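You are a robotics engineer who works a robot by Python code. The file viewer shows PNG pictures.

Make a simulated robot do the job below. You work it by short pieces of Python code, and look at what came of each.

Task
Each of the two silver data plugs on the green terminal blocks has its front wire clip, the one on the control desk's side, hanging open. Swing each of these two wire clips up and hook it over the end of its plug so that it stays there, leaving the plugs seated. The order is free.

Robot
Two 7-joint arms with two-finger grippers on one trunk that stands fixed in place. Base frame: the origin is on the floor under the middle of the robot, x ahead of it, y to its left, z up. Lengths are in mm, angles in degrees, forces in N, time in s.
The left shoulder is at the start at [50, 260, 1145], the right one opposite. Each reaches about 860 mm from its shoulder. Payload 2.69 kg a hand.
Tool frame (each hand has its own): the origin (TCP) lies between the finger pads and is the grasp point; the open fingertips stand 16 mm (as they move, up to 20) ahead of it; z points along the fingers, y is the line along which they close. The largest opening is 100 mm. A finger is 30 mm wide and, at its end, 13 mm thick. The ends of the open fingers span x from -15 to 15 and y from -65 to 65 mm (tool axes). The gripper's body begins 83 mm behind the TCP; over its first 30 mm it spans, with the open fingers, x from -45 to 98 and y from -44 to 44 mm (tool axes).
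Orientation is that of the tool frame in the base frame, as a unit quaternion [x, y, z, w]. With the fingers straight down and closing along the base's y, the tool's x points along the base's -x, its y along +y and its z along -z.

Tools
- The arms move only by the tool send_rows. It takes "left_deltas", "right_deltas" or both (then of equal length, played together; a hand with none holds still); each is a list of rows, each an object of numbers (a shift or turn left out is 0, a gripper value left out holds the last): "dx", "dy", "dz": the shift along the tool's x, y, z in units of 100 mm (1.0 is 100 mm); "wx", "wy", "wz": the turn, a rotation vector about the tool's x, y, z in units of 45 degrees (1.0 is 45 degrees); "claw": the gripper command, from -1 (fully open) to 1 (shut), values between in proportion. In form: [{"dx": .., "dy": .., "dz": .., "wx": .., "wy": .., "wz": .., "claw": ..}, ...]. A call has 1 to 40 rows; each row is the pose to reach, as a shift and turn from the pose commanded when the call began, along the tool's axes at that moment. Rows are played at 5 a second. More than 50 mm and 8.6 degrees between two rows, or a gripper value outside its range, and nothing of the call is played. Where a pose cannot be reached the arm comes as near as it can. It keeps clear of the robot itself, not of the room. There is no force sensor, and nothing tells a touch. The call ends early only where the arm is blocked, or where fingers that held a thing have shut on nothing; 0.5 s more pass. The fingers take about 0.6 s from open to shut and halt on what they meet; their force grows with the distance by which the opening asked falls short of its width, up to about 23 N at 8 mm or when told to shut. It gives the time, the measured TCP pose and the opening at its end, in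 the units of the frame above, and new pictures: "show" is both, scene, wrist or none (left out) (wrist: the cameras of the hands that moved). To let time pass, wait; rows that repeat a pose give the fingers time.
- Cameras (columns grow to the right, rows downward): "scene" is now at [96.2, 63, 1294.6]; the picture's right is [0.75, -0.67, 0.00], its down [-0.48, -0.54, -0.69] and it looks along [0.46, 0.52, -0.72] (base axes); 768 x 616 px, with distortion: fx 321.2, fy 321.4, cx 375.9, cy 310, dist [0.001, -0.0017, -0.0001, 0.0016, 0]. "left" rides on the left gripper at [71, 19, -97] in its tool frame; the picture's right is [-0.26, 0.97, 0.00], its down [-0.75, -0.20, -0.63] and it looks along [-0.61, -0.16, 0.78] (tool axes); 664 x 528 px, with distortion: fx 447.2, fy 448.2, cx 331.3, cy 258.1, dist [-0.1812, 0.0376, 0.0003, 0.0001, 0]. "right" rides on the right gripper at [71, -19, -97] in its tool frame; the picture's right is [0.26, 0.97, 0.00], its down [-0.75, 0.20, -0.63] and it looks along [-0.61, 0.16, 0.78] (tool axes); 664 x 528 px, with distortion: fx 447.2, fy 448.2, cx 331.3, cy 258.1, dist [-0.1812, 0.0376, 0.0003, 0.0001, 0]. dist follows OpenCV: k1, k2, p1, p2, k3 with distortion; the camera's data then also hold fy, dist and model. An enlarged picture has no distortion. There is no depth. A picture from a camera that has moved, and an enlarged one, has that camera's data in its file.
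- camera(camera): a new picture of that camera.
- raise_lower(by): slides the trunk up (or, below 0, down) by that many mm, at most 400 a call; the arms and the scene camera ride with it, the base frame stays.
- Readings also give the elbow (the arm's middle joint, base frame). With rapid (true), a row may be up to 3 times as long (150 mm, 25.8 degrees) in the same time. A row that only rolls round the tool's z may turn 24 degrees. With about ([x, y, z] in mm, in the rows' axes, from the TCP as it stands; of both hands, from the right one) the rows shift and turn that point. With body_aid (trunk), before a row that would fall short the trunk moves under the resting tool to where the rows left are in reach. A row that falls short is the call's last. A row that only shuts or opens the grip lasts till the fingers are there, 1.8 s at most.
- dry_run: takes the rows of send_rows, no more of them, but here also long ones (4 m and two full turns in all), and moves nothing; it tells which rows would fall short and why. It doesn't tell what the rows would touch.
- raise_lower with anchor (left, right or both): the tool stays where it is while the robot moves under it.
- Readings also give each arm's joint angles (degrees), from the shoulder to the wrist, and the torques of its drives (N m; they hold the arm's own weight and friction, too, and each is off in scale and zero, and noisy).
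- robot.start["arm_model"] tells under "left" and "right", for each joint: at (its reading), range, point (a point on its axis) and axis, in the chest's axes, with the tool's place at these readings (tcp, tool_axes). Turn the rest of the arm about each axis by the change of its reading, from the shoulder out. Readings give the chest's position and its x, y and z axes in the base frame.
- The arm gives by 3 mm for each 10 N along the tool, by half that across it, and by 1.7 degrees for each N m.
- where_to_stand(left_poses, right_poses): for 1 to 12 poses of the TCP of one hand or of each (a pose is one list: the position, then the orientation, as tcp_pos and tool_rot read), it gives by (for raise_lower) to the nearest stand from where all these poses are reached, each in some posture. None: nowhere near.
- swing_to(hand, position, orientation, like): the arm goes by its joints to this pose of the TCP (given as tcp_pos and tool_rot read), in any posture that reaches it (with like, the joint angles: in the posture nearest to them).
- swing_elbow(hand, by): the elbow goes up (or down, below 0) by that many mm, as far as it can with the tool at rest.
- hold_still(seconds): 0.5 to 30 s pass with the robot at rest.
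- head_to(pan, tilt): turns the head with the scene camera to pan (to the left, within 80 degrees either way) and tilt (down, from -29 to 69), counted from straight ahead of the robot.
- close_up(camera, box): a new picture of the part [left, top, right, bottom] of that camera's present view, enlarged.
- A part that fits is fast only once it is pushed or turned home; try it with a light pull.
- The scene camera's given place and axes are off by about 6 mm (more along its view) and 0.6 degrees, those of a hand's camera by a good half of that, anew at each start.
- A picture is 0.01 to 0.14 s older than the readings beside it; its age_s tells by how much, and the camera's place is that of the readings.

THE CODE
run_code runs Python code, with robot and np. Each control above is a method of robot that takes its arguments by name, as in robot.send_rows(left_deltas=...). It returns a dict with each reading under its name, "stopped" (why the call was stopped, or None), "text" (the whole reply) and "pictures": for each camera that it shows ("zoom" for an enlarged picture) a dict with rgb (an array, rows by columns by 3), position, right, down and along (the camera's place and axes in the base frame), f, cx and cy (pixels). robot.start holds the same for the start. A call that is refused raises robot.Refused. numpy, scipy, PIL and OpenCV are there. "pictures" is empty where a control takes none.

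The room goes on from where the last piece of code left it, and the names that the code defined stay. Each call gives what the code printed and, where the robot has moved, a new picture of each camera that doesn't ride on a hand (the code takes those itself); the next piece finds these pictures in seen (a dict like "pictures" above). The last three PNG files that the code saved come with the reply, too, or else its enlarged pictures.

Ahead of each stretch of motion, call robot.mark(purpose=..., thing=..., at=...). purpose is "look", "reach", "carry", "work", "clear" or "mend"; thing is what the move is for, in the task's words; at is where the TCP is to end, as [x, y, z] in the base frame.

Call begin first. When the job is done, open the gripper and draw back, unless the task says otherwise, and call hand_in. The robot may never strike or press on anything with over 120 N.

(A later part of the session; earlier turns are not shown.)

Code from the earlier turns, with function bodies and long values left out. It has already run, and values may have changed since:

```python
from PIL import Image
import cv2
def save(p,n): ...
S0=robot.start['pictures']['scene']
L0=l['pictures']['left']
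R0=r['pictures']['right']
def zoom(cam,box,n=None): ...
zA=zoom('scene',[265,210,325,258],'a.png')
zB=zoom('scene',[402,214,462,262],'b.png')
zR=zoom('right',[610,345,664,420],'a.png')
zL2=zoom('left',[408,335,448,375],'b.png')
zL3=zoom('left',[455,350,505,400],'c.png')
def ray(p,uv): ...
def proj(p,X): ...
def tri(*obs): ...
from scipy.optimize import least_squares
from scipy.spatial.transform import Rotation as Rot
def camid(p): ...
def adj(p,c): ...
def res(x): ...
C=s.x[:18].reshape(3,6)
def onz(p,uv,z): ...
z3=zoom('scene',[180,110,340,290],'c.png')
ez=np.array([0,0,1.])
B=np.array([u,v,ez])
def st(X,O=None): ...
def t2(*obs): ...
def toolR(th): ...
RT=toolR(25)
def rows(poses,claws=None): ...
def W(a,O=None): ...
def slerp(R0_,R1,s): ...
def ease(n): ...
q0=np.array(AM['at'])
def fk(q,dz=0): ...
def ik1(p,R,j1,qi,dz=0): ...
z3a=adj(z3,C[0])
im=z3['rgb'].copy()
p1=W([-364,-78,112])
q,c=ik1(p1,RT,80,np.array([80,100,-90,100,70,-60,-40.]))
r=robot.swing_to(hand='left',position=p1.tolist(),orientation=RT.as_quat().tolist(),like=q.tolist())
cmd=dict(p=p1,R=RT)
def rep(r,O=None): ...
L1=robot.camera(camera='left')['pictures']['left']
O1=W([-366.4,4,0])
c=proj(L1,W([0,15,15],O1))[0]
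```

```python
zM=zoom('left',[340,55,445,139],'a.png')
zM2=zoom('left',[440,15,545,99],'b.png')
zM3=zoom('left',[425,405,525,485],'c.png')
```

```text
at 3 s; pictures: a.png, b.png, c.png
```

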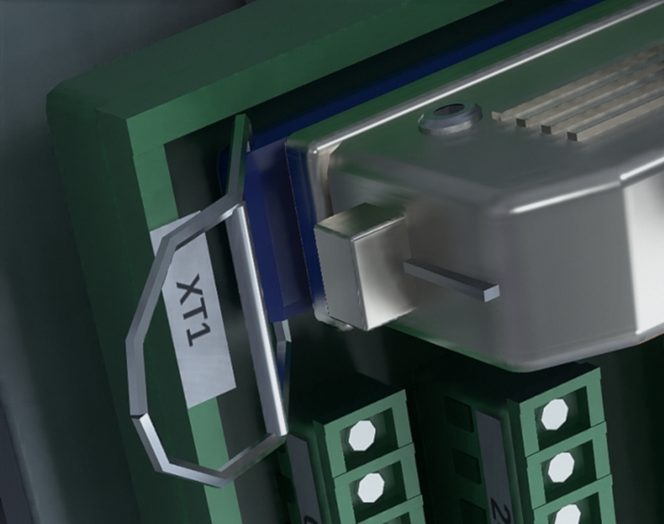

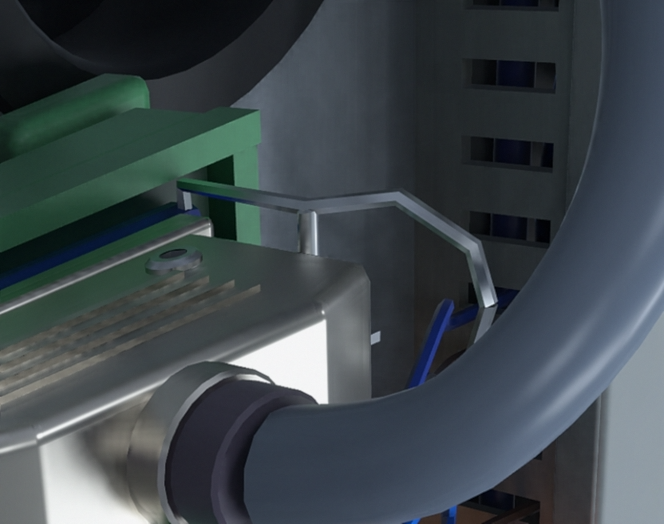

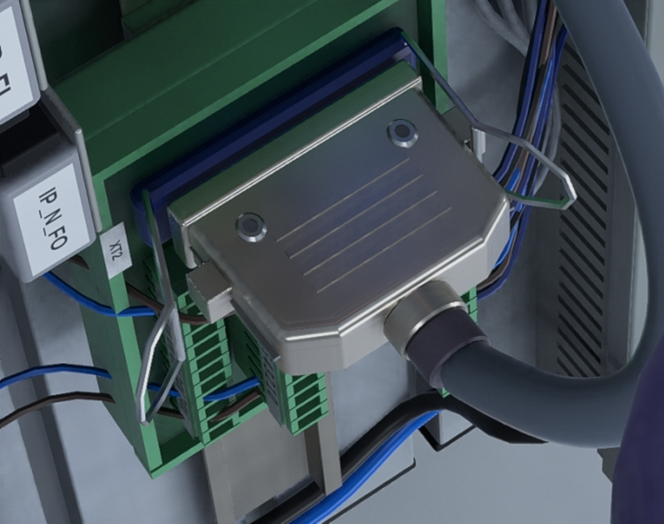

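```python
def adjc(p,c):
    A=np.array([p['right'],p['down'],p['along']]).T; q=dict(p)
    A2=A@Rot.from_rotvec(np.radians(c[3:])).as_matrix()
    q['position']=p['position']+A@c[:3]; q['right'],q['down'],q['along']=A2.T
    return q
G0=dict(w=9.7,wb=10,Lp=57.5,vb=2.8,hb=21,w1=10,v1=-2.5,h1=27.4,w2=5.2,v2=-5.5,h2=33.6,vt=-6.2,ht=35,wl=4,vl=-1.6,hl=19,hl0=12,vr=3.2,hr=31,ws=8,vs=13,hs=14,
        x1=405,y1=735,z1=820,x2=662,y2=487,z2=820,yaw=45.4,a1=31,a2=31)
def rotc(vh,a):
    a=np.radians(a); return np.array([vh[0]*np.cos(a)-vh[1]*np.sin(a),vh[0]*np.sin(a)+vh[1]*np.cos(a)])
def local(g,a):
    m={}
    cl=dict(piv=(g['w'],0,0),bar=(g['wb'],g['vb'],g['hb']),V1=(g['w1'],g['v1'],g['h1']),V2=(g['w2'],g['v2'],g['h2']))
    for k,(w,vv,h) in cl.items():
        for s,n in((-1,'L'),(1,'R')):
            m[k+n]=np.r_[s*w,rotc((vv,h),a)]; m['r'+k+n]=np.array([s*w,g['Lp']-vv,h])
    m['top']=np.r_[0,rotc((g['vt'],g['ht']),a)]; m['rtop']=np.array([0,g['Lp']-g['vt'],g['ht']])
    m['lugL']=np.array([-g['wl'],g['vl'],g['hl']]);m['lugR']=np.array([g['wl'],g['vl'],g['hl']]);m['lugL0']=np.array([-g['wl'],g['vl'],g['hl0']])
    m['rib']=np.array([0,g['vr'],g['hr']]);m['s1']=np.array([-g['ws'],g['vs'],g['hs']]);m['s2']=np.array([-g['ws'],g['Lp']-g['vs'],g['hs']])
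    return m
def frame(g,i):
    a=np.radians(g['yaw']); vv=np.array([np.cos(a),np.sin(a),0])
    return np.array([g[f'x{i}'],g[f'y{i}'],g[f'z{i}']]),np.array([[vv[1],-vv[0],0],vv,ez])
OBS=[ # picture, camera, pose id, plug, angle key, points
(zM,1,'L1',1,'a1',dict(pivL=(241,119),barL=(234,200),barR=(278,434),V1L=(168,242),V2L=(135,340),top=(139,415),V2R=(162,467),V1R=(220,479),lugL=(352,240),lugR=(366,330),lugL0=(315,226),rib=(491,293),s1=(450,117))),
(zM2,1,'L1',1,'a1',dict(rpivL=(182,186),rbarL=(307,206),rV1L=(398,198),rV2L=(474,248),rtop=(490,305),s2=(174,260))),
(zA,0,'S0',1,'a1',dict(pivR=(338,376),barR=(313,333),barL=(214,330),lugL=(255,296),lugR=(296,298),rib=(268,234),rpivR=(400,223),rbarR=(387,143),rV1R=(387,103),rV2R=(361,69),rtop=(337,59),rV2L=(312,66))),
(zM3,1,'L1',2,'a2',dict(pivL=(145,191),barL=(170,305),V1L=(147,350),V2L=(140,395),lugL=(209,297),lugR=(215,322),rpivL=(403,33),rbarL=(474,124),rV1L=(521,142),rV2L=(565,177),rtop=(574,197),s1=(251,227),s2=(402,133))),
(zL2,1,'L0',2,'a2',dict(pivL=(418,90),pivR=(265,228),barL=(383,250),barR=(215,387),lugL=(397,322),lugR=(335,377),rib=(444,501),s1=(557,295),V1L=(310,255))),
(zL3,1,'L0',2,'a2',dict(rpivL=(290,93),rbarL=(328,248),rV1L=(381,316),rV2L=(386,402),rtop=(360,442),rV2R=(318,452),rV1R=(245,415),s2=(221,173))),
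(zR,2,'R0',2,'a2',dict(pivL=(414,99),pivR=(305,130),barL=(478,155),barR=(352,187),lugL=(442,188),lugR=(394,201),rib=(462,264),rV2R=(457,435),rV1R=(408,405),rtop=(492,436),rpivR=(328,279),rbarR=(386,364))),
(zB,0,'S0',2,'a2',dict(pivL=(293,390),pivR=(388,394),barL=(301,340),barR=(401,344),lugL=(328,315),lugR=(370,317),rib=(357,249),rpivL=(275,234),rbarL=(283,153),rV1L=(288,110),rV2L=(313,79))),
]
FREE={'estop':[(S0,0,'S0',(439,318)),(L0,1,'L0',(204,250)),(R0,2,'R0',(607,213))],
'lcdFR':[(S0,0,'S0',(446,311)),(L0,1,'L0',(247,269)),(R0,2,'R0',(579,241)),(L1,1,'L1',(284,513))],
'lcdBR':[(S0,0,'S0',(444,294)),(L0,1,'L0',(294,289)),(R0,2,'R0',(585,276)),(L1,1,'L1',(320,485))],
'lcdFL':[(S0,0,'S0',(344,306)),(L0,1,'L0',(375,58)),(L1,1,'L1',(177,392))],
'lcdBL':[(S0,0,'S0',(346,290)),(L0,1,'L0',(432,94)),(L1,1,'L1',(237,362))]}
def fit():
    gk=list(G0); ids=sorted({o[2] for o in OBS}); fk_=list(FREE); n=len(gk)
    def un(x):
        return dict(zip(gk,x[:n])),x[n:n+18].reshape(3,6),dict(zip(ids,x[n+18:n+18+6*len(ids)].reshape(-1,6))),x[n+18+6*len(ids):].reshape(-1,3)
    def res(x,show=False):
        g,C_,E,X=un(x); r=[]
        for p,c,pid,i,ak,pts in OBS:
            m=local(g,g[ak]);O,B_=frame(g,i)
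            e=proj(adjc(p,C_[c]+E[pid]),np.array([O+m[k]@B_ for k in pts]))-np.array(list(pts.values()))
            if show: print(pid,i,'rms',e.std().round(1),'worst',list(pts)[np.abs(e).max(1).argmax()],np.abs(e).max().round(1))
            r+=list(e.ravel()/2)
        for k,Xi in zip(fk_,X):
            for p,c,pid,uv in FREE[k]: r+=list((proj(adjc(p,C_[c]+E[pid]),Xi)[0]-uv)/.8)
        r+=list((C_/np.array([[3,3,5,.4,.4,.4],[2,2,3,.22,.22,.22],[2,2,3,.22,.22,.22]])).ravel())
        for e in E.values(): r+=list(e/np.array([.5,.5,.5,.12,.12,.12]))
        r.append((g['z1']-g['z2'])/1.0)
        return np.array(r)
    x0=np.r_[[G0[k] for k in gk],np.zeros(18+6*len(ids)),np.concatenate([tri(*[(o[0],o[3]) for o in FREE[k]])[0] for k in fk_])]
    s=least_squares(res,x0,loss='soft_l1',f_scale=2); res(s.x,True)
    sd=np.sqrt(np.diag(np.linalg.inv(s.jac.T@s.jac)))
    g,C_,E,X=un(s.x); print('cost',s.cost); print({k:(round(float(g[k]),1),round(float(d),1)) for k,d in zip(gk,sd)}); print(np.round(C_,2).tolist()); print({k:np.round(e,2).tolist() for k,e in E.items()})
    return g,C_,E
g,CC,E=fit()
```

```text
L1 1 rms 1.2 worst pivL 3.8
L1 1 rms 0.8 worst rV1L 1.9
S0 1 rms 1.5 worst rpivR 3.5
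L1 2 rms 2.0 worst V1L 5.2
L0 2 rms 2.1 worst barL 6.4
L0 2 rms 1.0 worst rV2R 2.2
R0 2 rms 1.4 worst pivR 3.8
S0 2 rms 1.9 worst pivL 5.1
cost 73.75967321414618
{'w': (9.7, 0.1), 'wb': (9.9, 0.1), 'Lp': (56.3, 0.3), 'vb': (1.5, 0.2), 'hb': (20.0, 0.2), 'w1': (9.9, 0.1), 'v1': (-2.8, 0.2), 'h1': (26.8, 0.2), 'w2': (5.1, 0.1), 'v2': (-5.8, 0.3), 'h2': (33.0, 0.2), 'vt': (-6.4, 0.3), 'ht': (34.6, 0.2), 'wl': (3.8, 0.1), 'vl': (-1.4, 0.2), 'hl': (18.7, 0.2), 'hl0': (13.0, 0.4), 'vr': (3.3, 0.2), 'hr': (30.8, 0.2), 'ws': (7.9, 0.1), 'vs': (11.9, 0.1), 'hs': (13.6, 0.2), 'x1': (402.8, 1.8), 'y1': (732.8, 1.5), 'z1': (823.1, 2.3), 'x2': (657.8, 1.8), 'y2': (479.5, 1.3), 'z2': (823.4, 2.3), 'yaw': (45.1, 0.2), 'a1': (35.2, 0.5), 'a2': (28.5, 0.6)}
[[1.53, -1.6, 0.69, -0.0, 0.58, -0.34], [-3.8, 0.34, 3.69, -0.05, -0.21, -0.11], [1.06, -0.67, -4.15, 0.15, 0.01, 0.06]]
{'L0': [-0.08, 0.16, 0.15, -0.09, -0.08, -0.02], 'L1': [-0.09, -0.14, -0.06, 0.07, 0.02, -0.02], 'R0': [0.06, -0.04, -0.1, 0.04, 0.0, 0.02], 'S0': [0.04, -0.04, 0.01, -0.0, 0.04, -0.03]}
at 3 s; pictures: none, as the robot has not moved
```

```python
O1,B=frame(g,1); O2,_=frame(g,2); u,v=B[0],B[1]
zS=zoom('scene',[250,180,510,310],'a.png')
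def cam(p,c,pid=None): return adjc(p,CC[c]+(E[pid] if pid in E else 0))
for n,o in dict(front=[(cam(zS,0),(418,372)),(cam(L0,1,'L0'),(409,249)),(cam(L1,1,'L1'),(348,446))],back=[(cam(zS,0),(420,345)),(cam(L0,1,'L0'),(446,267)),(cam(L1,1,'L1'),(384,427))]).items():
    X,e=tri(*o); print(n,st(X,O1),e)
print(st(O2,O1), st(cmd['p'],O1))
zf1=zoom('left',[60,190,260,370],'b.png'); zf2=zoom('left',[470,100,664,300],'c.png')
```

```text
front [268.7 -91.2  -1.1] [2.7 1.4 1.3]
back [268.6 -55.4  -0.1] [3.4 3.  1.4]
[359.4   0.8   0.3] [ -6.2 -70.8 109. ]
at 3 s; pictures: a.png, b.png, c.png
```

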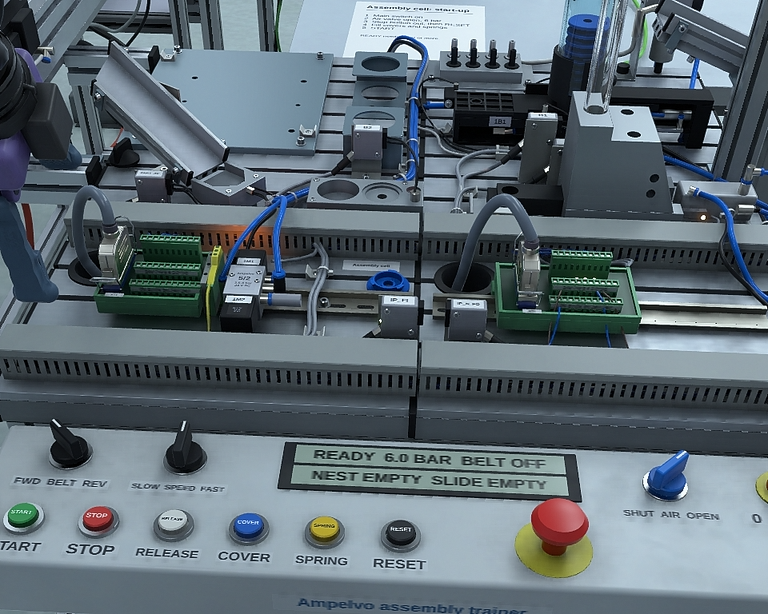

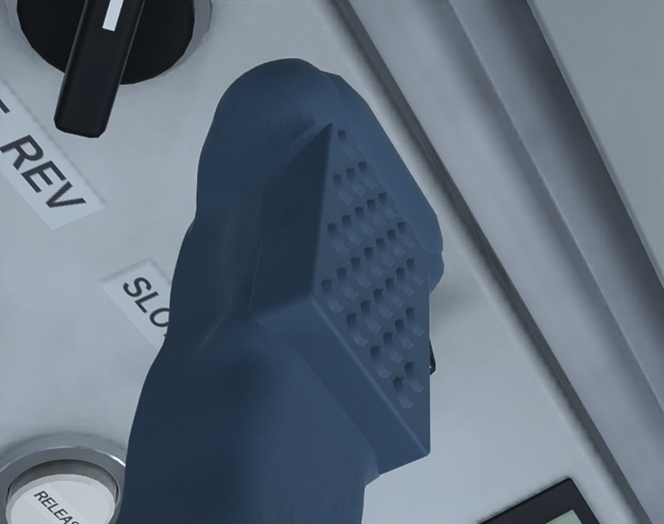

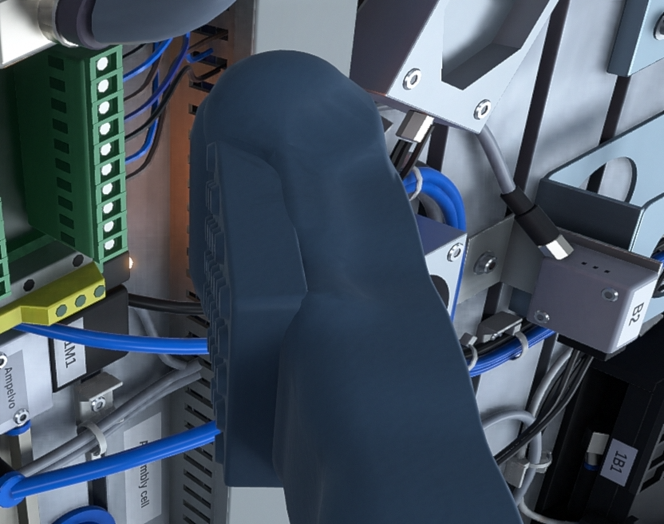

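```python
def send(path,claws=None,O=None,show='wrist'):
    r=robot.send_rows(left_deltas=rows(path,claws),show=show)
    cmd['p'],cmd['R']=path[-1]; rep(r,O); return r
p2=W([0,-54,38],O1)
robot.mark(purpose='reach',thing='front wire clip of the left data plug (XT1)',at=p2.tolist())
path=[(cmd['p']+(p2-cmd['p'])*s,RT) for s in ease(10)]
r2=send(path,[-.4,.2,.8]+[1]*7,O1)
L2=r2['pictures']['left']; save(L2,'a.png')
def zoomat(camname,p,X,w,n):
    H,Wd=p['rgb'].shape[:2]; c=proj(p,X)[0]; h=int(w*H/Wd)
    x0=int(np.clip(c[0]-w/2,0,Wd-w)); y0=int(np.clip(c[1]-h/2,0,H-h))
    return zoom(camname,[x0,y0,x0+w,y0+h],n)
zN=zoomat('left',cam(L2,1),W([0,-8,20],O1),220,'b.png')
zS2=zoomat('scene',cam(S0,0),W([0,-25,25],O1),60,'c.png')
```

```text
tcp st [ -1.6 -54.1  38.4] cmd [ -0. -54.  38.] rot err [0.19, 0.08, -0.06] w 0.1 None [69.8, 101.3, -90.7, 96.6, 71.4, -51.8, -39.3] [3.79, 5.03, 7.3, -0.7, -0.17, 0.32, 0.37]
at 6 s; pictures: scene, a.png, b.png, c.png
```

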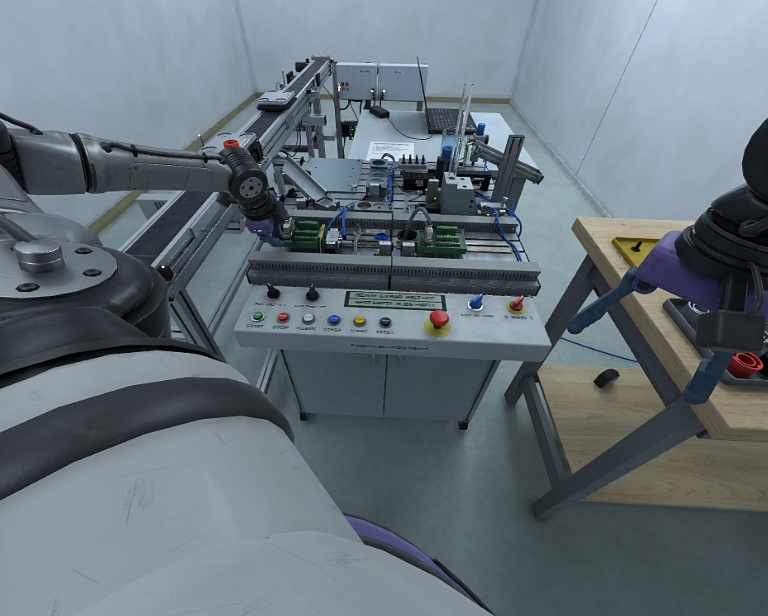

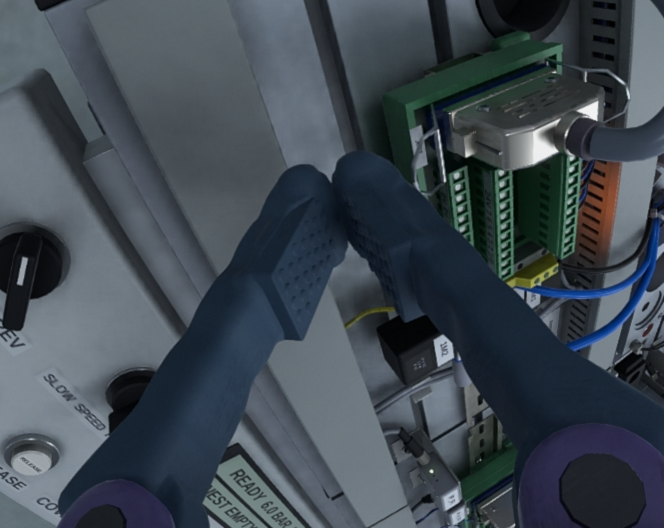

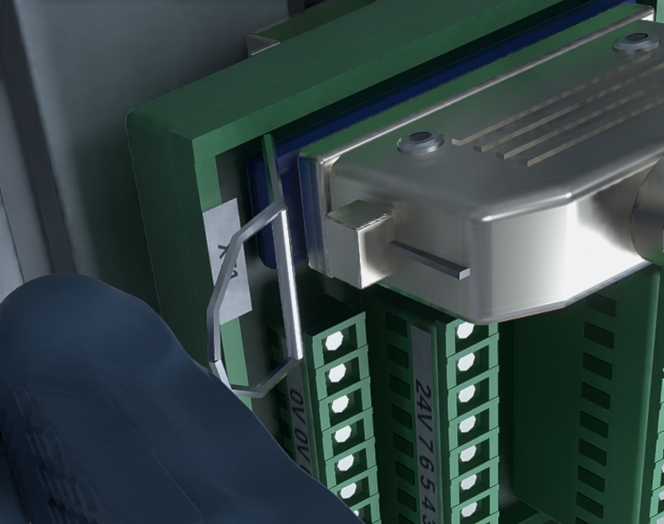

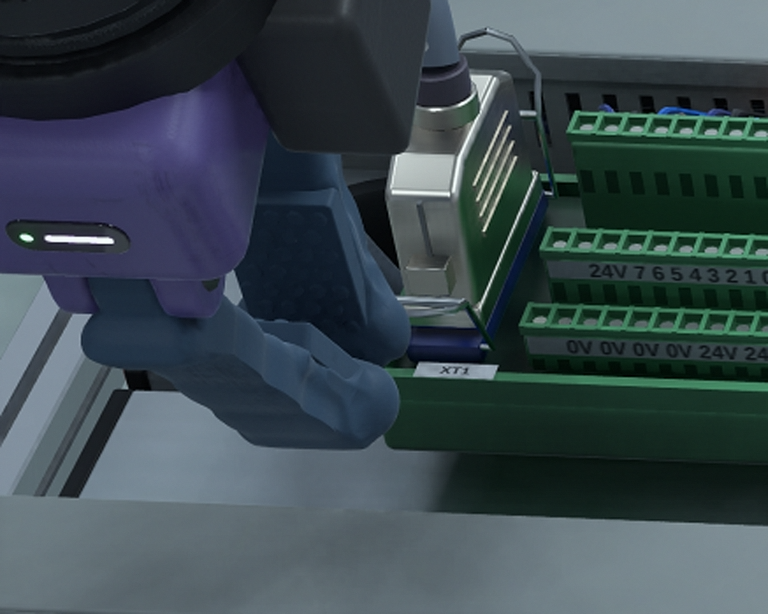

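```python
OBS.append((zN,1,'L2',1,'a1',dict(pivL=(267,139),barL=(279,206),barR=(295,358),V1L=(238,239),V2L=(214,310),top=(215,361),V2R=(226,389),V1R=(258,392),lugL=(358,231),lugR=(360,289),lugL0=(325,216),rib=(464,272),s1=(420,141),s2=(636,40))))
G0=g; g,CC,E=fit(); O1,B=frame(g,1); O2,_=frame(g,2); u,v=B[0],B[1]
zf=zoom('left',[230,135,480,335],'a.png')
zf3=zoom('scene',[240,220,300,268],'b.png')
```

```text
L1 1 rms 1.1 worst pivL 3.6
L1 1 rms 0.8 worst rV1L 1.9
S0 1 rms 1.5 worst rpivR 3.5
L1 2 rms 2.0 worst lugL 5.2
L0 2 rms 2.2 worst barL 6.6
L0 2 rms 1.1 worst rV2R 2.2
R0 2 rms 1.4 worst pivR 3.7
S0 2 rms 1.9 worst pivL 5.1
L2 1 rms 1.0 worst s2 2.5
cost 78.91794811052931
{'w': (9.6, 0.1), 'wb': (9.9, 0.1), 'Lp': (56.1, 0.3), 'vb': (1.5, 0.2), 'hb': (20.0, 0.2), 'w1': (9.9, 0.1), 'v1': (-2.8, 0.2), 'h1': (26.7, 0.2), 'w2': (5.1, 0.1), 'v2': (-5.8, 0.2), 'h2': (32.9, 0.2), 'vt': (-6.4, 0.3), 'ht': (34.5, 0.2), 'wl': (3.8, 0.1), 'vl': (-1.5, 0.1), 'hl': (18.7, 0.2), 'hl0': (12.9, 0.3), 'vr': (3.3, 0.2), 'hr': (30.6, 0.2), 'ws': (7.9, 0.1), 'vs': (11.9, 0.1), 'hs': (13.6, 0.2), 'x1': (402.9, 1.8), 'y1': (732.0, 1.3), 'z1': (824.0, 2.3), 'x2': (657.4, 1.8), 'y2': (479.4, 1.2), 'z2': (824.2, 2.3), 'yaw': (45.1, 0.2), 'a1': (35.2, 0.5), 'a2': (28.5, 0.6)}
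[[1.6, -2.1, 1.53, 0.0, 0.58, -0.34], [-3.97, 0.77, 4.38, -0.06, -0.2, -0.07], [1.51, -0.29, -3.86, 0.15, 0.03, 0.06]]
{'L0': [-0.05, 0.14, 0.04, -0.09, -0.06, -0.03], 'L1': [0.03, 0.15, -0.33, 0.08, 0.06, -0.02], 'L2': [-0.17, -0.25, 0.4, -0.02, -0.05, 0.03], 'R0': [0.09, -0.02, -0.09, 0.04, 0.01, 0.02], 'S0': [0.04, -0.06, 0.02, 0.0, 0.04, -0.03]}
at 6 s; pictures: a.png, b.png
```

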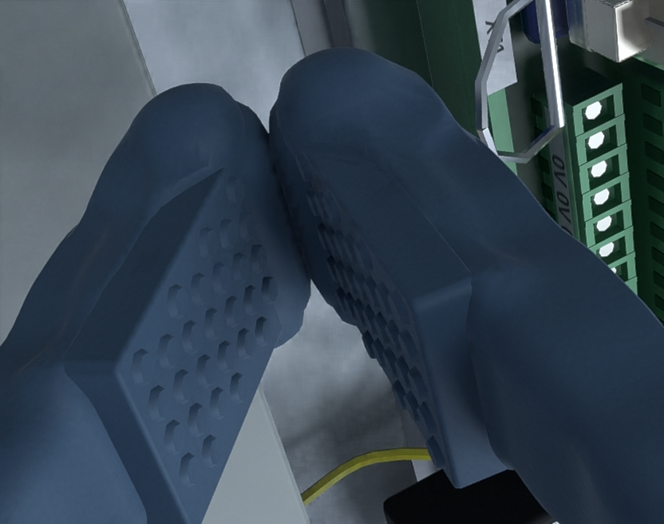

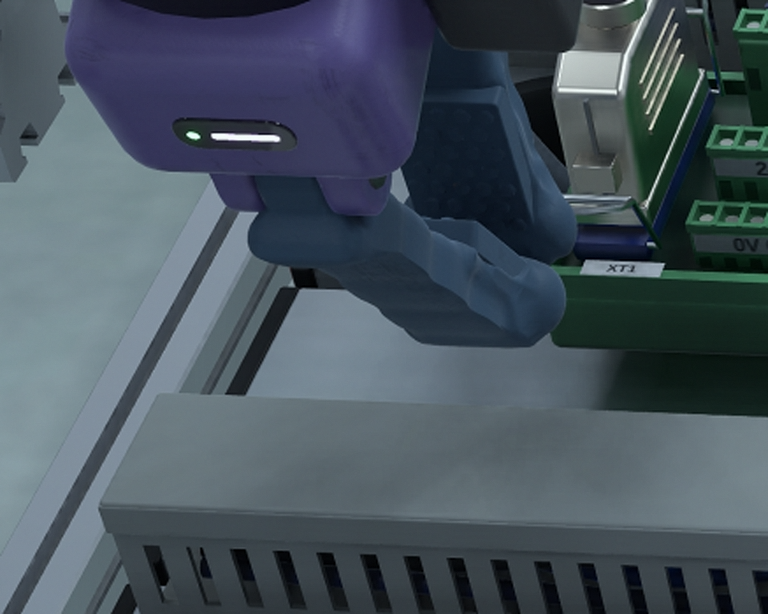

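```python
Rm=Rot.from_quat(r2['left_tool_rot']); pm=np.array(r2['left_tcp_pos'])
def toolray(p,uv):
    o,d=ray(p,uv); return Rm.inv().apply(o-pm),Rm.inv().apply(d)
sil=[(270,115),(283,75),(305,55),(335,47),(370,52),(410,70),(435,92),(455,122),(490,150),(525,185),(560,227),(600,260),(660,320)]
silr=[(235,97),(195,83),(160,93),(135,120),(103,170),(80,222),(30,290),(2,343)]
for nm,pc in (('fit',cam(zf,1)),('nominal',zf)):
    print(nm,toolray(pc,(0,0))[0])
    for uv in sil+silr:
        o,d=toolray(pc,uv); out=[]
        for x in (10,13):
            X=o+d*(x-o[0])/d[0]; out+= [X[1:],(B@RT.apply(X))[1:]]
        print(uv,*out)
    # mirror pairs: pad corners
    for a,b in (((118,367),(415,305)),((222,168),(305,150))):
        o,d1=toolray(pc,a);o,d2=toolray(pc,b)
        for x in (10,12): print('pad',o+d1*(x-o[0])/d1[0],o+d2*(x-o[0])/d2[0])
pc=cam(zf3,0)
for uv in ((528,305),(540,232)):
    o,d=toolray(pc,uv); print([o+d*(z-o[2])/d[2] for z in (8,13)],7*pc['f']/np.linalg.norm(o))
```

```text
fit [ 68.6  14.1 -95.8]
(270, 115) [-2. 15.] [  4.5 -14.4] [-1.1  9.3] [ 2.8 -8.9]
(283, 75) [-0.4 23.7] [  9.6 -21.7] [ 0.3 17.6] [  7.6 -15.8]
(305, 55) [ 2.2 27.5] [ 13.6 -24. ] [ 2.8 21.2] [ 11.4 -18. ]
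(335, 47) [ 5.8 27.7] [ 16.9 -22.6] [ 6.3 21.3] [ 14.6 -16.7]
(370, 52) [ 9.8 24.2] [ 19.1 -17.8] [10.  18.1] [ 16.6 -12.2]
(410, 70) [13.8 17.7] [ 19.9 -10.2] [13.8 11.9] [17.5 -4.9]
(435, 92) [15.9 11.6] [19.3 -3.8] [15.8  6.1] [16.8  1.1]
(455, 122) [17.1  4.7] [17.5  3. ] [17.  -0.5] [15.1  7.6]
(490, 150) [19.7 -1.8] [17. 10.] [19.4 -6.7] [14.7 14.2]
(525, 185) [21.8 -8.9] [15.9 17.3] [ 21.4 -13.3] [13.7 21.1]
(560, 227) [ 23.5 -16.2] [14.4 24.6] [ 23.  -20.3] [12.2 28.1]
(600, 260) [ 25.6 -21.7] [14.  30.5] [ 25.  -25.5] [11.9 33.7]
(660, 320) [ 28.2 -30.1] [12.7 39.2] [ 27.5 -33.5] [10.6 42. ]
(235, 97) [-6.1 21.2] [  3.3 -21.8] [-5.1 15.2] [  1.7 -15.9]
(195, 83) [-11.2  27.1] [  1.2 -29.3] [-10.   20.8] [ -0.3 -23.1]
(160, 93) [-15.6  26.7] [ -2.9 -30.8] [-14.1  20.5] [ -4.2 -24.5]
(135, 120) [-18.2  21.4] [ -7.5 -27.1] [-16.6  15.4] [ -8.6 -20.9]
(103, 170) [-20.9  11.5] [-14.2 -19.2] [-19.1   6. ] [-14.9 -13.5]
(80, 222) [-22.2   1.8] [-19.4 -11. ] [-20.4  -3.2] [-19.9  -5.7]
(30, 290) [-25.9  -8.5] [-27.1  -3.2] [-23.8 -13. ] [-27.2   1.7]
(2, 343) [-27.3 -16.1] [-31.6   3.1] [-25.2 -20.2] [-31.4   7.7]
pad [ 10.  -15.2 -22.9] [ 10.   10.5 -22.6]
pad [ 12.  -14.2 -25.4] [ 12.   10.6 -25.1]
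pad [10.  -7.1  6.1] [10.   1.8  5.9]
pad [12.  -6.4  2.6] [12.   2.2  2.4]
nominal [ 70.8  18.8 -98.8]
(270, 115) [ 2.6 16.4] [  9.2 -13.7] [ 3.4 10.7] [ 7.6 -8.3]
(283, 75) [ 4.2 25.4] [ 14.5 -21.3] [ 4.9 19.3] [ 12.6 -15.4]
(305, 55) [ 7.  29.3] [ 18.7 -23.6] [ 7.6 23. ] [ 16.5 -17.6]
(335, 47) [10.8 29.5] [ 22.2 -22.2] [11.2 23.2] [ 19.8 -16.3]
(370, 52) [14.9 26. ] [ 24.4 -17.2] [15.1 19.8] [ 21.9 -11.6]
(410, 70) [19.  19.2] [25.3 -9.3] [19.  13.4] [22.8 -4.1]
(435, 92) [21.1 12.8] [24.5 -2.7] [21.   7.3] [22.1  2.2]
(455, 122) [22.4  5.6] [22.6  4.4] [22.2  0.5] [20.3  9. ]
(490, 150) [25.  -1.1] [22.1 11.6] [24.7 -6. ] [19.8 15.9]
(525, 185) [27.2 -8.5] [21.  19.2] [ 26.8 -12.9] [18.7 23. ]
(560, 227) [ 28.9 -16. ] [19.4 26.8] [ 28.4 -20.1] [17.2 30.3]
(600, 260) [ 31.1 -21.7] [19.  32.9] [ 30.5 -25.5] [16.8 36.1]
(660, 320) [ 33.7 -30.5] [17.6 41.9] [ 33.  -33.9] [15.5 44.7]
(235, 97) [-1.7 22.8] [  8.1 -21.3] [-0.7 16.8] [  6.4 -15.5]
(195, 83) [-7. 29.] [  5.9 -29.2] [-5.7 22.7] [  4.3 -23. ]
(160, 93) [-11.5  28.6] [  1.6 -30.8] [-10.   22.3] [  0.3 -24.4]
(135, 120) [-14.2  23. ] [ -3.2 -26.9] [-12.6  17. ] [ -4.3 -20.7]
(103, 170) [-17.   12.7] [-10.1 -18.7] [-15.3   7.2] [-10.9 -13. ]
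(80, 222) [-18.4   2.7] [-15.6 -10.2] [-16.6  -2.3] [-16.1  -4.9]
(30, 290) [-22.3  -8. ] [-23.6  -2.1] [-20.3 -12.5] [-23.7   2.8]
(2, 343) [-23.8 -15.9] [-28.3   4.3] [-21.7 -19.9] [-28.1   8.9]
pad [ 10.  -11.3 -23. ] [ 10.   15.4 -22.7]
pad [ 12.  -10.3 -25.4] [ 12.   15.5 -25.2]
pad [10.  -2.7  7.1] [10.   6.5  6.9]
pad [12.  -2.   3.7] [12.   6.9  3.5]
[array([-5.5, -9.8,  8. ]), array([-3.6, -6.9, 13. ])] 35.429830686946424
[array([-5.5,  5.8,  8. ]), array([-3.7,  8.8, 13. ])] 35.429830686946424
at 6 s; pictures: none, as the robot has not moved
```

```python
import inspect
Rm2,pm2=Rm,pm
def symres(c):
    pc=adjc(zf,c); out=[]
    for a,b in (((118,367),(415,305)),((222,168),(305,150))):
        ys=[]
        for uv in (a,b):
            o,d=ray(pc,uv); o=Rm2.inv().apply(o-pm2); d=Rm2.inv().apply(d); ys.append((o+d*(10.5-o[0])/d[0])[1])
        out.append(np.mean(ys)/0.5)
    return out
def fit(showall=True):
    gk=list(G0); ids=sorted({o[2] for o in OBS}); fk_=list(FREE); n=len(gk)
    def un(x):
        return dict(zip(gk,x[:n])),x[n:n+18].reshape(3,6),dict(zip(ids,x[n+18:n+18+6*len(ids)].reshape(-1,6))),x[n+18+6*len(ids):].reshape(-1,3)
    def res(x,show=False):
        g,C_,E,X=un(x); r=[]
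        for p,c,pid,i,ak,pts in OBS:
            m=local(g,g[ak]);O,B_=frame(g,i)
            e=proj(adjc(p,C_[c]+E[pid]),np.array([O+m[k]@B_ for k in pts]))-np.array(list(pts.values()))
            if show: print(pid,i,'rms',e.std().round(1),'worst',list(pts)[np.abs(e).max(1).argmax()],np.abs(e).max().round(1))
            r+=list(e.ravel()/2)
        for k,Xi in zip(fk_,X):
            for p,c,pid,uv in FREE[k]: r+=list((proj(adjc(p,C_[c]+E[pid]),Xi)[0]-uv)/.8)
        r+=list((C_/np.array([[3,3,5,.4,.4,.4],[2,2,3,.22,.22,.22],[2,2,3,.22,.22,.22]])).ravel())
        for e in E.values(): r+=list(e/np.array([.5,.5,.5,.12,.12,.12]))
        r.append((g['z1']-g['z2'])/1.0); r+=symres(C_[1])
        return np.array(r)
    x0=np.r_[[G0[k] for k in gk],np.zeros(18+6*len(ids)),np.concatenate([tri(*[(o[0],o[3]) for o in FREE[k]])[0] for k in fk_])]
    s=least_squares(res,x0,loss='soft_l1',f_scale=2); res(s.x,showall)
    sd=np.sqrt(np.diag(np.linalg.inv(s.jac.T@s.jac)))
    g,C_,E,X=un(s.x); print('cost',s.cost); print({k:(round(float(g[k]),1),round(float(d),1)) for k,d in zip(gk,sd)}); print(np.round(C_,2).tolist()); print({k:np.round(e,2).tolist() for k,e in E.items()})
    return g,C_,E
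G0=g; g,CC,E=fit(False); O1,B=frame(g,1); O2,_=frame(g,2); u,v=B[0],B[1]
print(symres(CC[1])); rep(r2,O1)
pc=cam(zf,1,'L2')
for uv in sil:
    o,d=toolray(pc,uv); X=o+d*(11.5-o[0])/d[0]; print(uv,X[1:],(B@RT.apply(X))[1:])
```

```text
cost 80.33402640282239
{'w': (9.6, 0.1), 'wb': (9.8, 0.1), 'Lp': (56.1, 0.3), 'vb': (1.5, 0.2), 'hb': (19.9, 0.2), 'w1': (9.9, 0.1), 'v1': (-2.8, 0.2), 'h1': (26.7, 0.2), 'w2': (5.1, 0.1), 'v2': (-5.8, 0.2), 'h2': (32.9, 0.2), 'vt': (-6.4, 0.3), 'ht': (34.5, 0.2), 'wl': (3.8, 0.1), 'vl': (-1.4, 0.1), 'hl': (18.7, 0.2), 'hl0': (12.9, 0.3), 'vr': (3.3, 0.2), 'hr': (30.6, 0.2), 'ws': (7.9, 0.1), 'vs': (11.8, 0.1), 'hs': (13.6, 0.2), 'x1': (404.5, 1.5), 'y1': (732.8, 1.3), 'z1': (824.7, 2.3), 'x2': (658.2, 1.7), 'y2': (480.2, 1.2), 'z2': (824.8, 2.4), 'yaw': (45.0, 0.1), 'a1': (35.2, 0.5), 'a2': (28.5, 0.6)}
[[1.32, -3.09, 3.53, 0.05, 0.61, -0.26], [-1.72, 0.78, 4.69, -0.1, -0.27, -0.01], [2.25, 0.38, -3.59, 0.15, 0.03, 0.11]]
{'L0': [-0.17, 0.29, 0.08, -0.14, -0.12, -0.02], 'L1': [-0.01, 0.07, -0.33, 0.11, 0.06, -0.02], 'L2': [-0.22, -0.32, 0.36, -0.0, -0.06, 0.03], 'R0': [0.12, 0.02, -0.09, 0.04, 0.01, 0.03], 'S0': [0.04, -0.08, 0.03, 0.0, 0.04, -0.02]}
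[np.float64(-0.022354907671646274), np.float64(-0.5816897585071157)]
tcp st [ -2.7 -55.3  36.8] cmd [ -1.1 -55.3  36.4] rot err [0.19, 0.08, -0.06] w 0.1 None [69.8, 101.3, -90.7, 96.6, 71.4, -51.8, -39.3] [3.79, 5.03, 7.3, -0.7, -0.17, 0.32, 0.37]
(270, 115) [ 0.3 11.5] [  5.1 -10.3]
(283, 75) [ 1.8 19.9] [  9.9 -17.3]
(305, 55) [ 4.3 23.5] [ 13.8 -19.5]
(335, 47) [ 7.8 23.7] [ 17.  -18.1]
(370, 52) [11.6 20.4] [ 19.  -13.6]
(410, 70) [15.5 14.1] [19.9 -6.2]
(435, 92) [17.5  8.2] [19.2 -0.1]
(455, 122) [18.7  1.6] [17.5  6.5]
(490, 150) [21.1 -4.7] [17.1 13.2]
(525, 185) [ 23.2 -11.5] [16.1 20.2]
(560, 227) [ 24.8 -18.5] [14.6 27.3]
(600, 260) [ 26.9 -23.8] [14.2 32.9]
(660, 320) [ 29.3 -31.9] [13.  41.4]
at 6 s; pictures: none, as the robot has not moved
```

```python
def arcp(a,O,du=1.0): 
    T=rotc((g['vt'],g['ht']),a); return W([du,T[0]-20.5,T[1]+4],O)
angs=[35,31,27,23,19,15,11,7.5,4.5,2,0]
pts=[W([-.3,-53.5,33.5],O1),W([.6,-50,29.5],O1)]+[arcp(a,O1) for a in angs]
robot.mark(purpose='work',thing='front wire clip of the left data plug (XT1)',at=pts[-1].tolist())
r3=send([(p,RT) for p in pts],None,O1)
L3=r3['pictures']['left']; save(L3,'a.png')
def overlay(z,c,i,a,n,pid=None):
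    im=z['rgb'].copy(); m=local(g,a); O,B_=frame(g,i); pc=cam(z,c,pid)
    for k in ('pivL','barL','V1L','V2L','top','V2R','V1R','barR','pivR','lugL','lugR','rib','s1','s2'):
        cv2.circle(im,tuple(int(round(x)) for x in proj(pc,O+m[k]@B_)[0]),2,(255,0,0),-1)
    Image.fromarray(im).save(n)
zN3=zoomat('left',cam(L3,1),W([0,5,20],O1),200,None); overlay(zN3,1,1,0,'b.png')
zS3=zoomat('scene',cam(S0,0),W([0,-5,25],O1),50,'c.png')
```

```text
tcp st [  1.5 -27.9  41.5] cmd [  1.  -26.9  38.5] rot err [-0.19, 0.1, -0.02] w 0.1 None [70.2, 97.6, -89.1, 90.1, 73.7, -52.5, -43.3] [3.91, 4.37, 5.98, -0.96, -0.1, 0.22, 0.35]
at 9 s; pictures: scene, a.png, b.png, c.png
```

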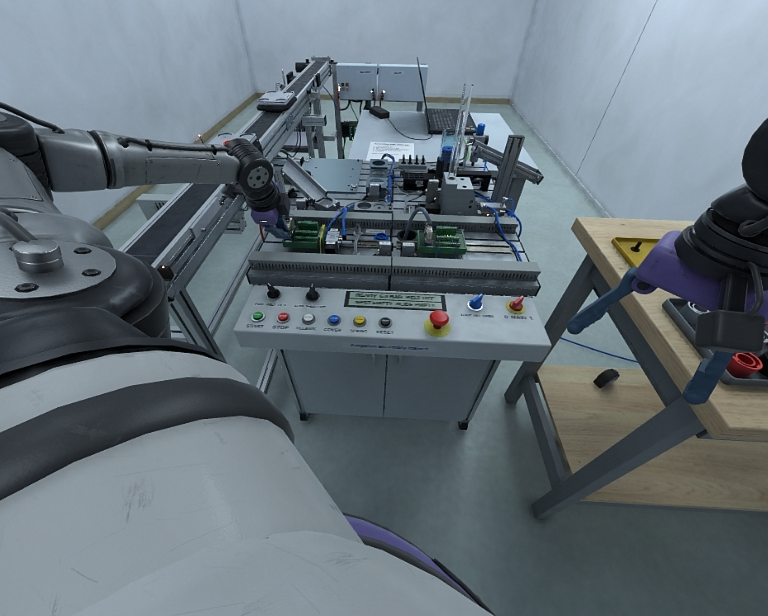

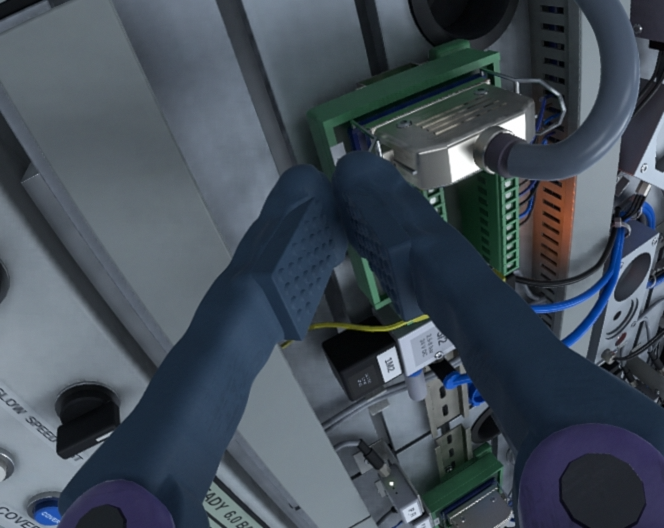

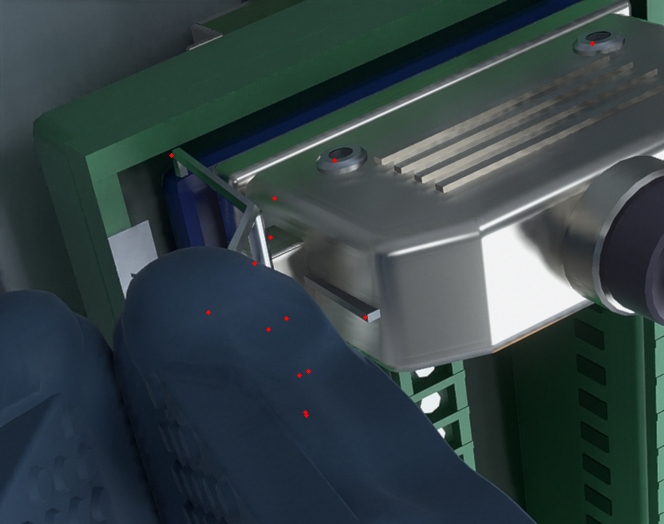

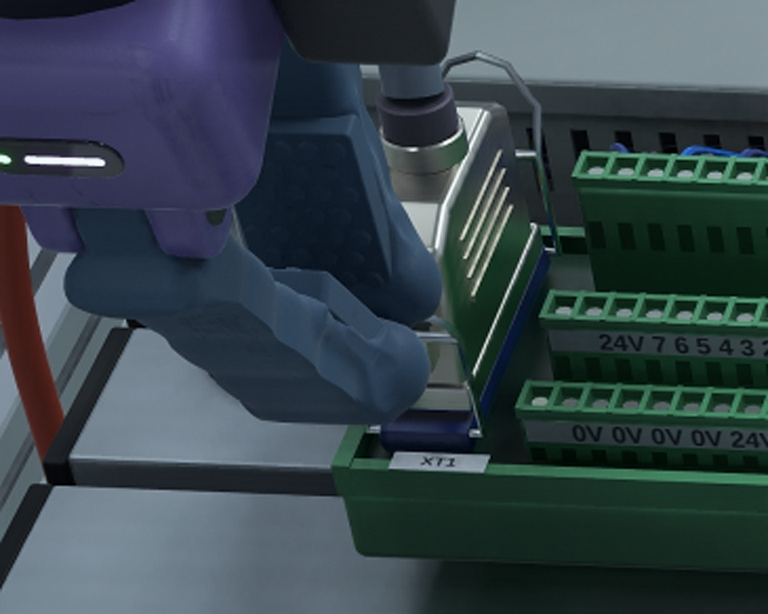

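```python
def measure(z,c,i,pts):
    O,B_=frame(g,i); pc=cam(z,c)
    def f(x):
        m=local(g,x[0]); e=proj(pc,np.array([O+(m[k]+x[1:])@B_ for k in pts]))-np.array(list(pts.values()))
        return np.r_[e.ravel()/2,x[1:]/1.0]
    s=least_squares(f,[5,0,0,0]); print('angle, shift',s.x,'cost',round(s.cost,1),'top',local(g,s.x[0])['top'],'bar',local(g,s.x[0])['barL']); return s.x
measure(zN3,1,1,dict(pivL=(178,153),barL=(251,209),rib=(373,316),s1=(341,155),s2=(599,40)))
measure(zS3,0,1,dict(pivR=(478,433),barR=(460,340),rpivR=(556,251),rbarR=(539,153),rV1R=(539,105),rtop=(478,54)))
```

```text
angle, shift [ 9.8 -0.1  0.7  0.3] cost 1.3 top [  0.  -12.1  32.9] bar [-9.8 -1.9 19.9]
angle, shift [12.1 -0.7 -0.   0.2] cost 5.5 top [  0.  -13.4  32.4] bar [-9.8 -2.7 19.8]
at 9 s; pictures: none, as the robot has not moved
```

```python
pe=W([.5,-20.4,37.5],O1)
robot.mark(purpose='work',thing='front wire clip of the left data plug (XT1)',at=pe.tolist())
r4=send([(cmd['p']+(pe-cmd['p'])*s,RT) for s in (.25,.5,.75,1)],None,O1)
L4=r4['pictures']['left']
zN4=zoomat('left',cam(L4,1),W([0,10,15],O1),200,None); overlay(zN4,1,1,0,'b.png')
zS4=zoomat('scene',cam(S0,0),W([0,-5,25],O1),50,'c.png')
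```

```text
tcp st [  1.  -23.7  38.1] cmd [  0.5 -20.4  37.5] rot err [0.34, 0.14, -0.05] w 0.1 None [70.0, 96.8, -89.2, 88.8, 74.5, -52.6, -44.2] [6.8, 5.17, 9.29, -3.4, -1.17, 1.55, 0.32]
at 10 s; pictures: scene, b.png, c.png
```

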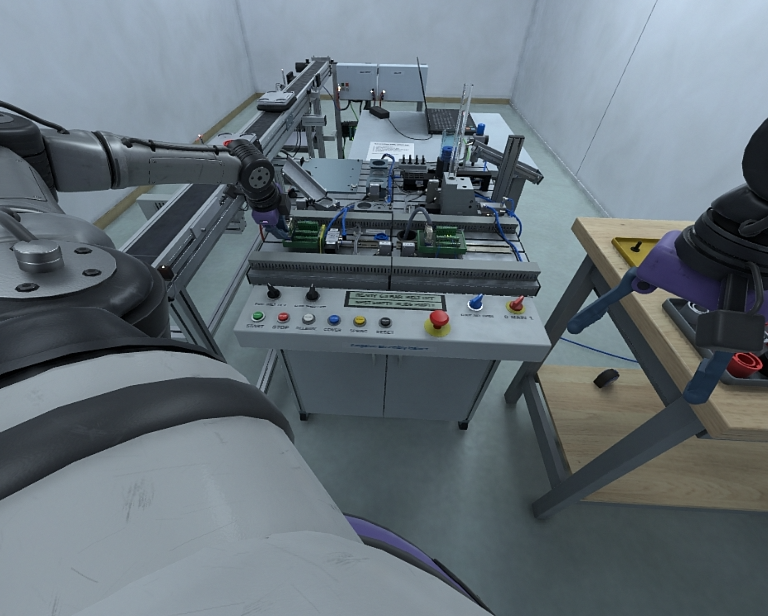

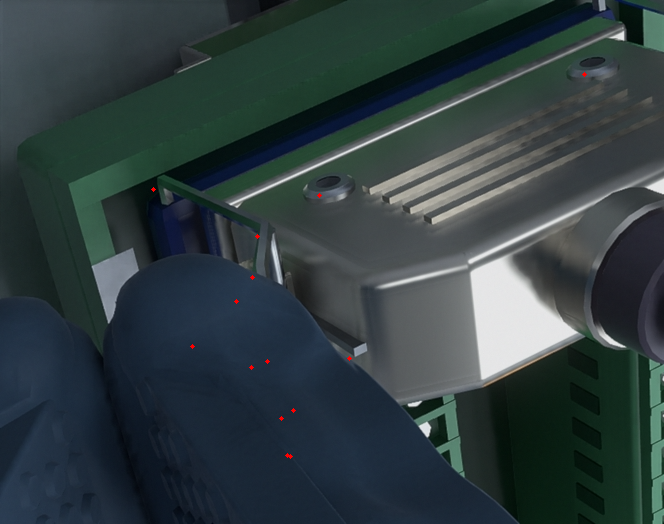

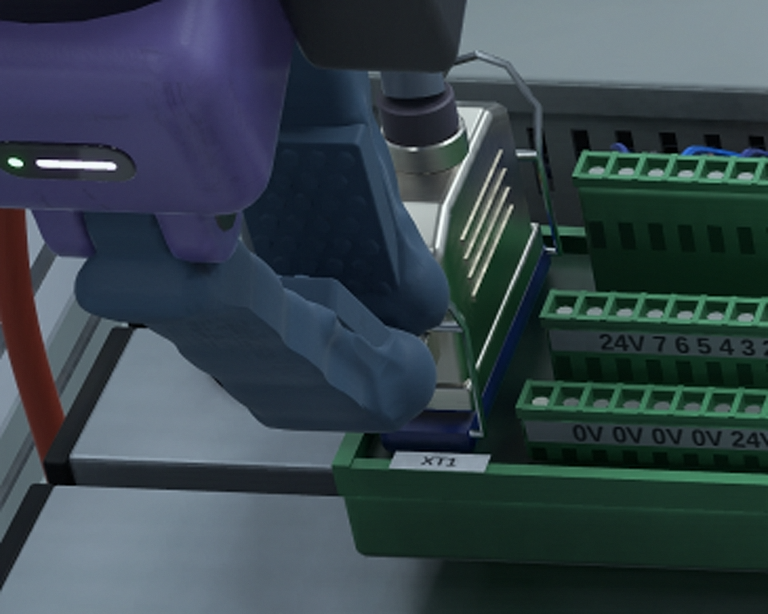

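```python
measure(zN4,1,1,dict(pivL=(163,181),barL=(267,228),rib=(359,351),s1=(329,186),s2=(593,66)))
measure(zS4,0,1,dict(pivR=(478,433),barR=(463,329),rpivR=(556,251),rbarR=(539,153),rV1R=(539,105),rtop=(478,54)))
def force(ra,rb):
    q=np.array(ra['left_joint angles']); J=np.array([(fk(q+np.eye(7)[i]*.1)[0]-fk(q)[0])/np.radians(.1)/1000 for i in range(7)])
    dt=np.array(ra['left_joint torques'])-np.array(rb['left_joint torques'])
    return B@np.linalg.lstsq(J,dt,rcond=None)[0]
print(force(r3,r2),force(r4,r2))
```

```text
angle, shift [ 0.  -0.4  1.1  0.1] cost 1.2 top [ 0.  -6.4 34.5] bar [-9.8  1.5 19.9]
angle, shift [ 3.7 -0.9 -0.1  0.3] cost 5.3 top [ 0.  -8.6 34. ] bar [-9.8  0.2 20. ]
[ 0.2  1.8 -3. ] [-0.4 10.9  0.5]
at 10 s; pictures: none, as the robot has not moved
```

```python
za=zoomat('left',cam(L4,1),W([-8,3,14],O1),100,'a.png')
zb=zoomat('left',cam(L4,1),W([-8,30,18],O1),290,'b.png')
zc=zoomat('scene',cam(S0,0),W([8,2,14],O1),22,'c.png')
```

```text
at 10 s; pictures: a.png, b.png, c.png
```

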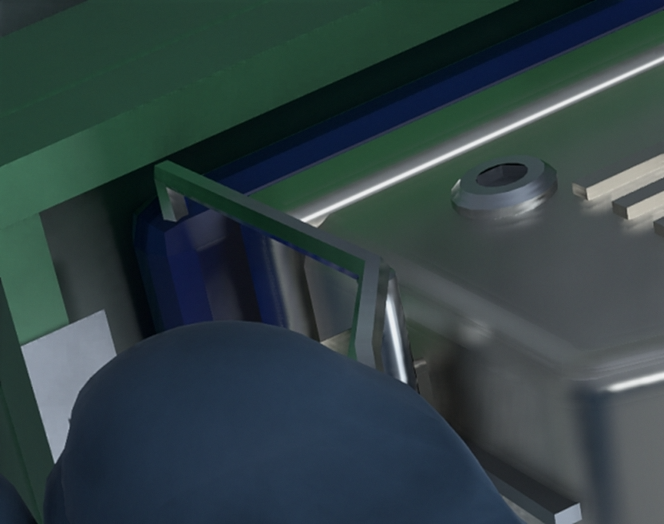

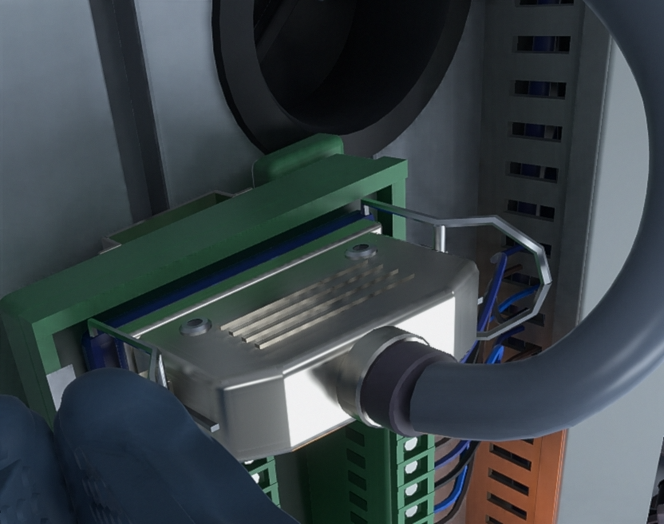

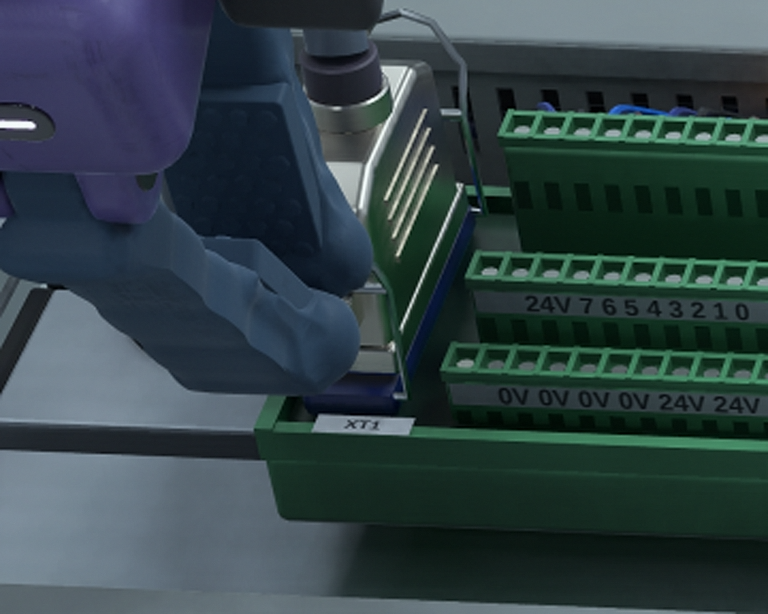

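```python
measure(zb,1,1,dict(pivL=(92,323),barL=(156,352),rib=(214,428),s1=(196,326),s2=(361,251),rpivL=(364,202),rbarL=(440,222),rV1L=(496,219),rV2L=(539,249),rtop=(547,283)))
pts=[W(a,O1) for a in ([.5,-25,37.8],[.5,-33,40],[1.5,-43,46],[4,-52,54],[8,-58,62],[11,-60,66])]
robot.mark(purpose='clear',thing='front wire clip of the left data plug (XT1)',at=pts[-1].tolist())
r5=send([(p,RT) for p in pts],None,O1)
L5=r5['pictures']['left']; save(L5,'a.png')
zN5=zoomat('left',cam(L5,1),W([0,28,18],O1),240,None); overlay(zN5,1,1,0,'b.png')
zS5=zoomat('scene',cam(S0,0),W([0,-5,25],O1),50,'c.png')
```

```text
angle, shift [ 0.3 -0.2  1.3 -0.2] cost 2.1 top [ 0.  -6.6 34.5] bar [-9.8  1.4 19.9]
tcp st [ 11.2 -59.8  66.2] cmd [ 11. -60.  66.] rot err [0.14, 0.0, -0.19] w 0.1 None [70.4, 102.3, -86.2, 99.7, 71.6, -57.0, -38.8] [4.1, 4.92, 7.72, -0.61, -0.04, 0.15, 0.29]
at 11 s; pictures: scene, a.png, b.png, c.png
```

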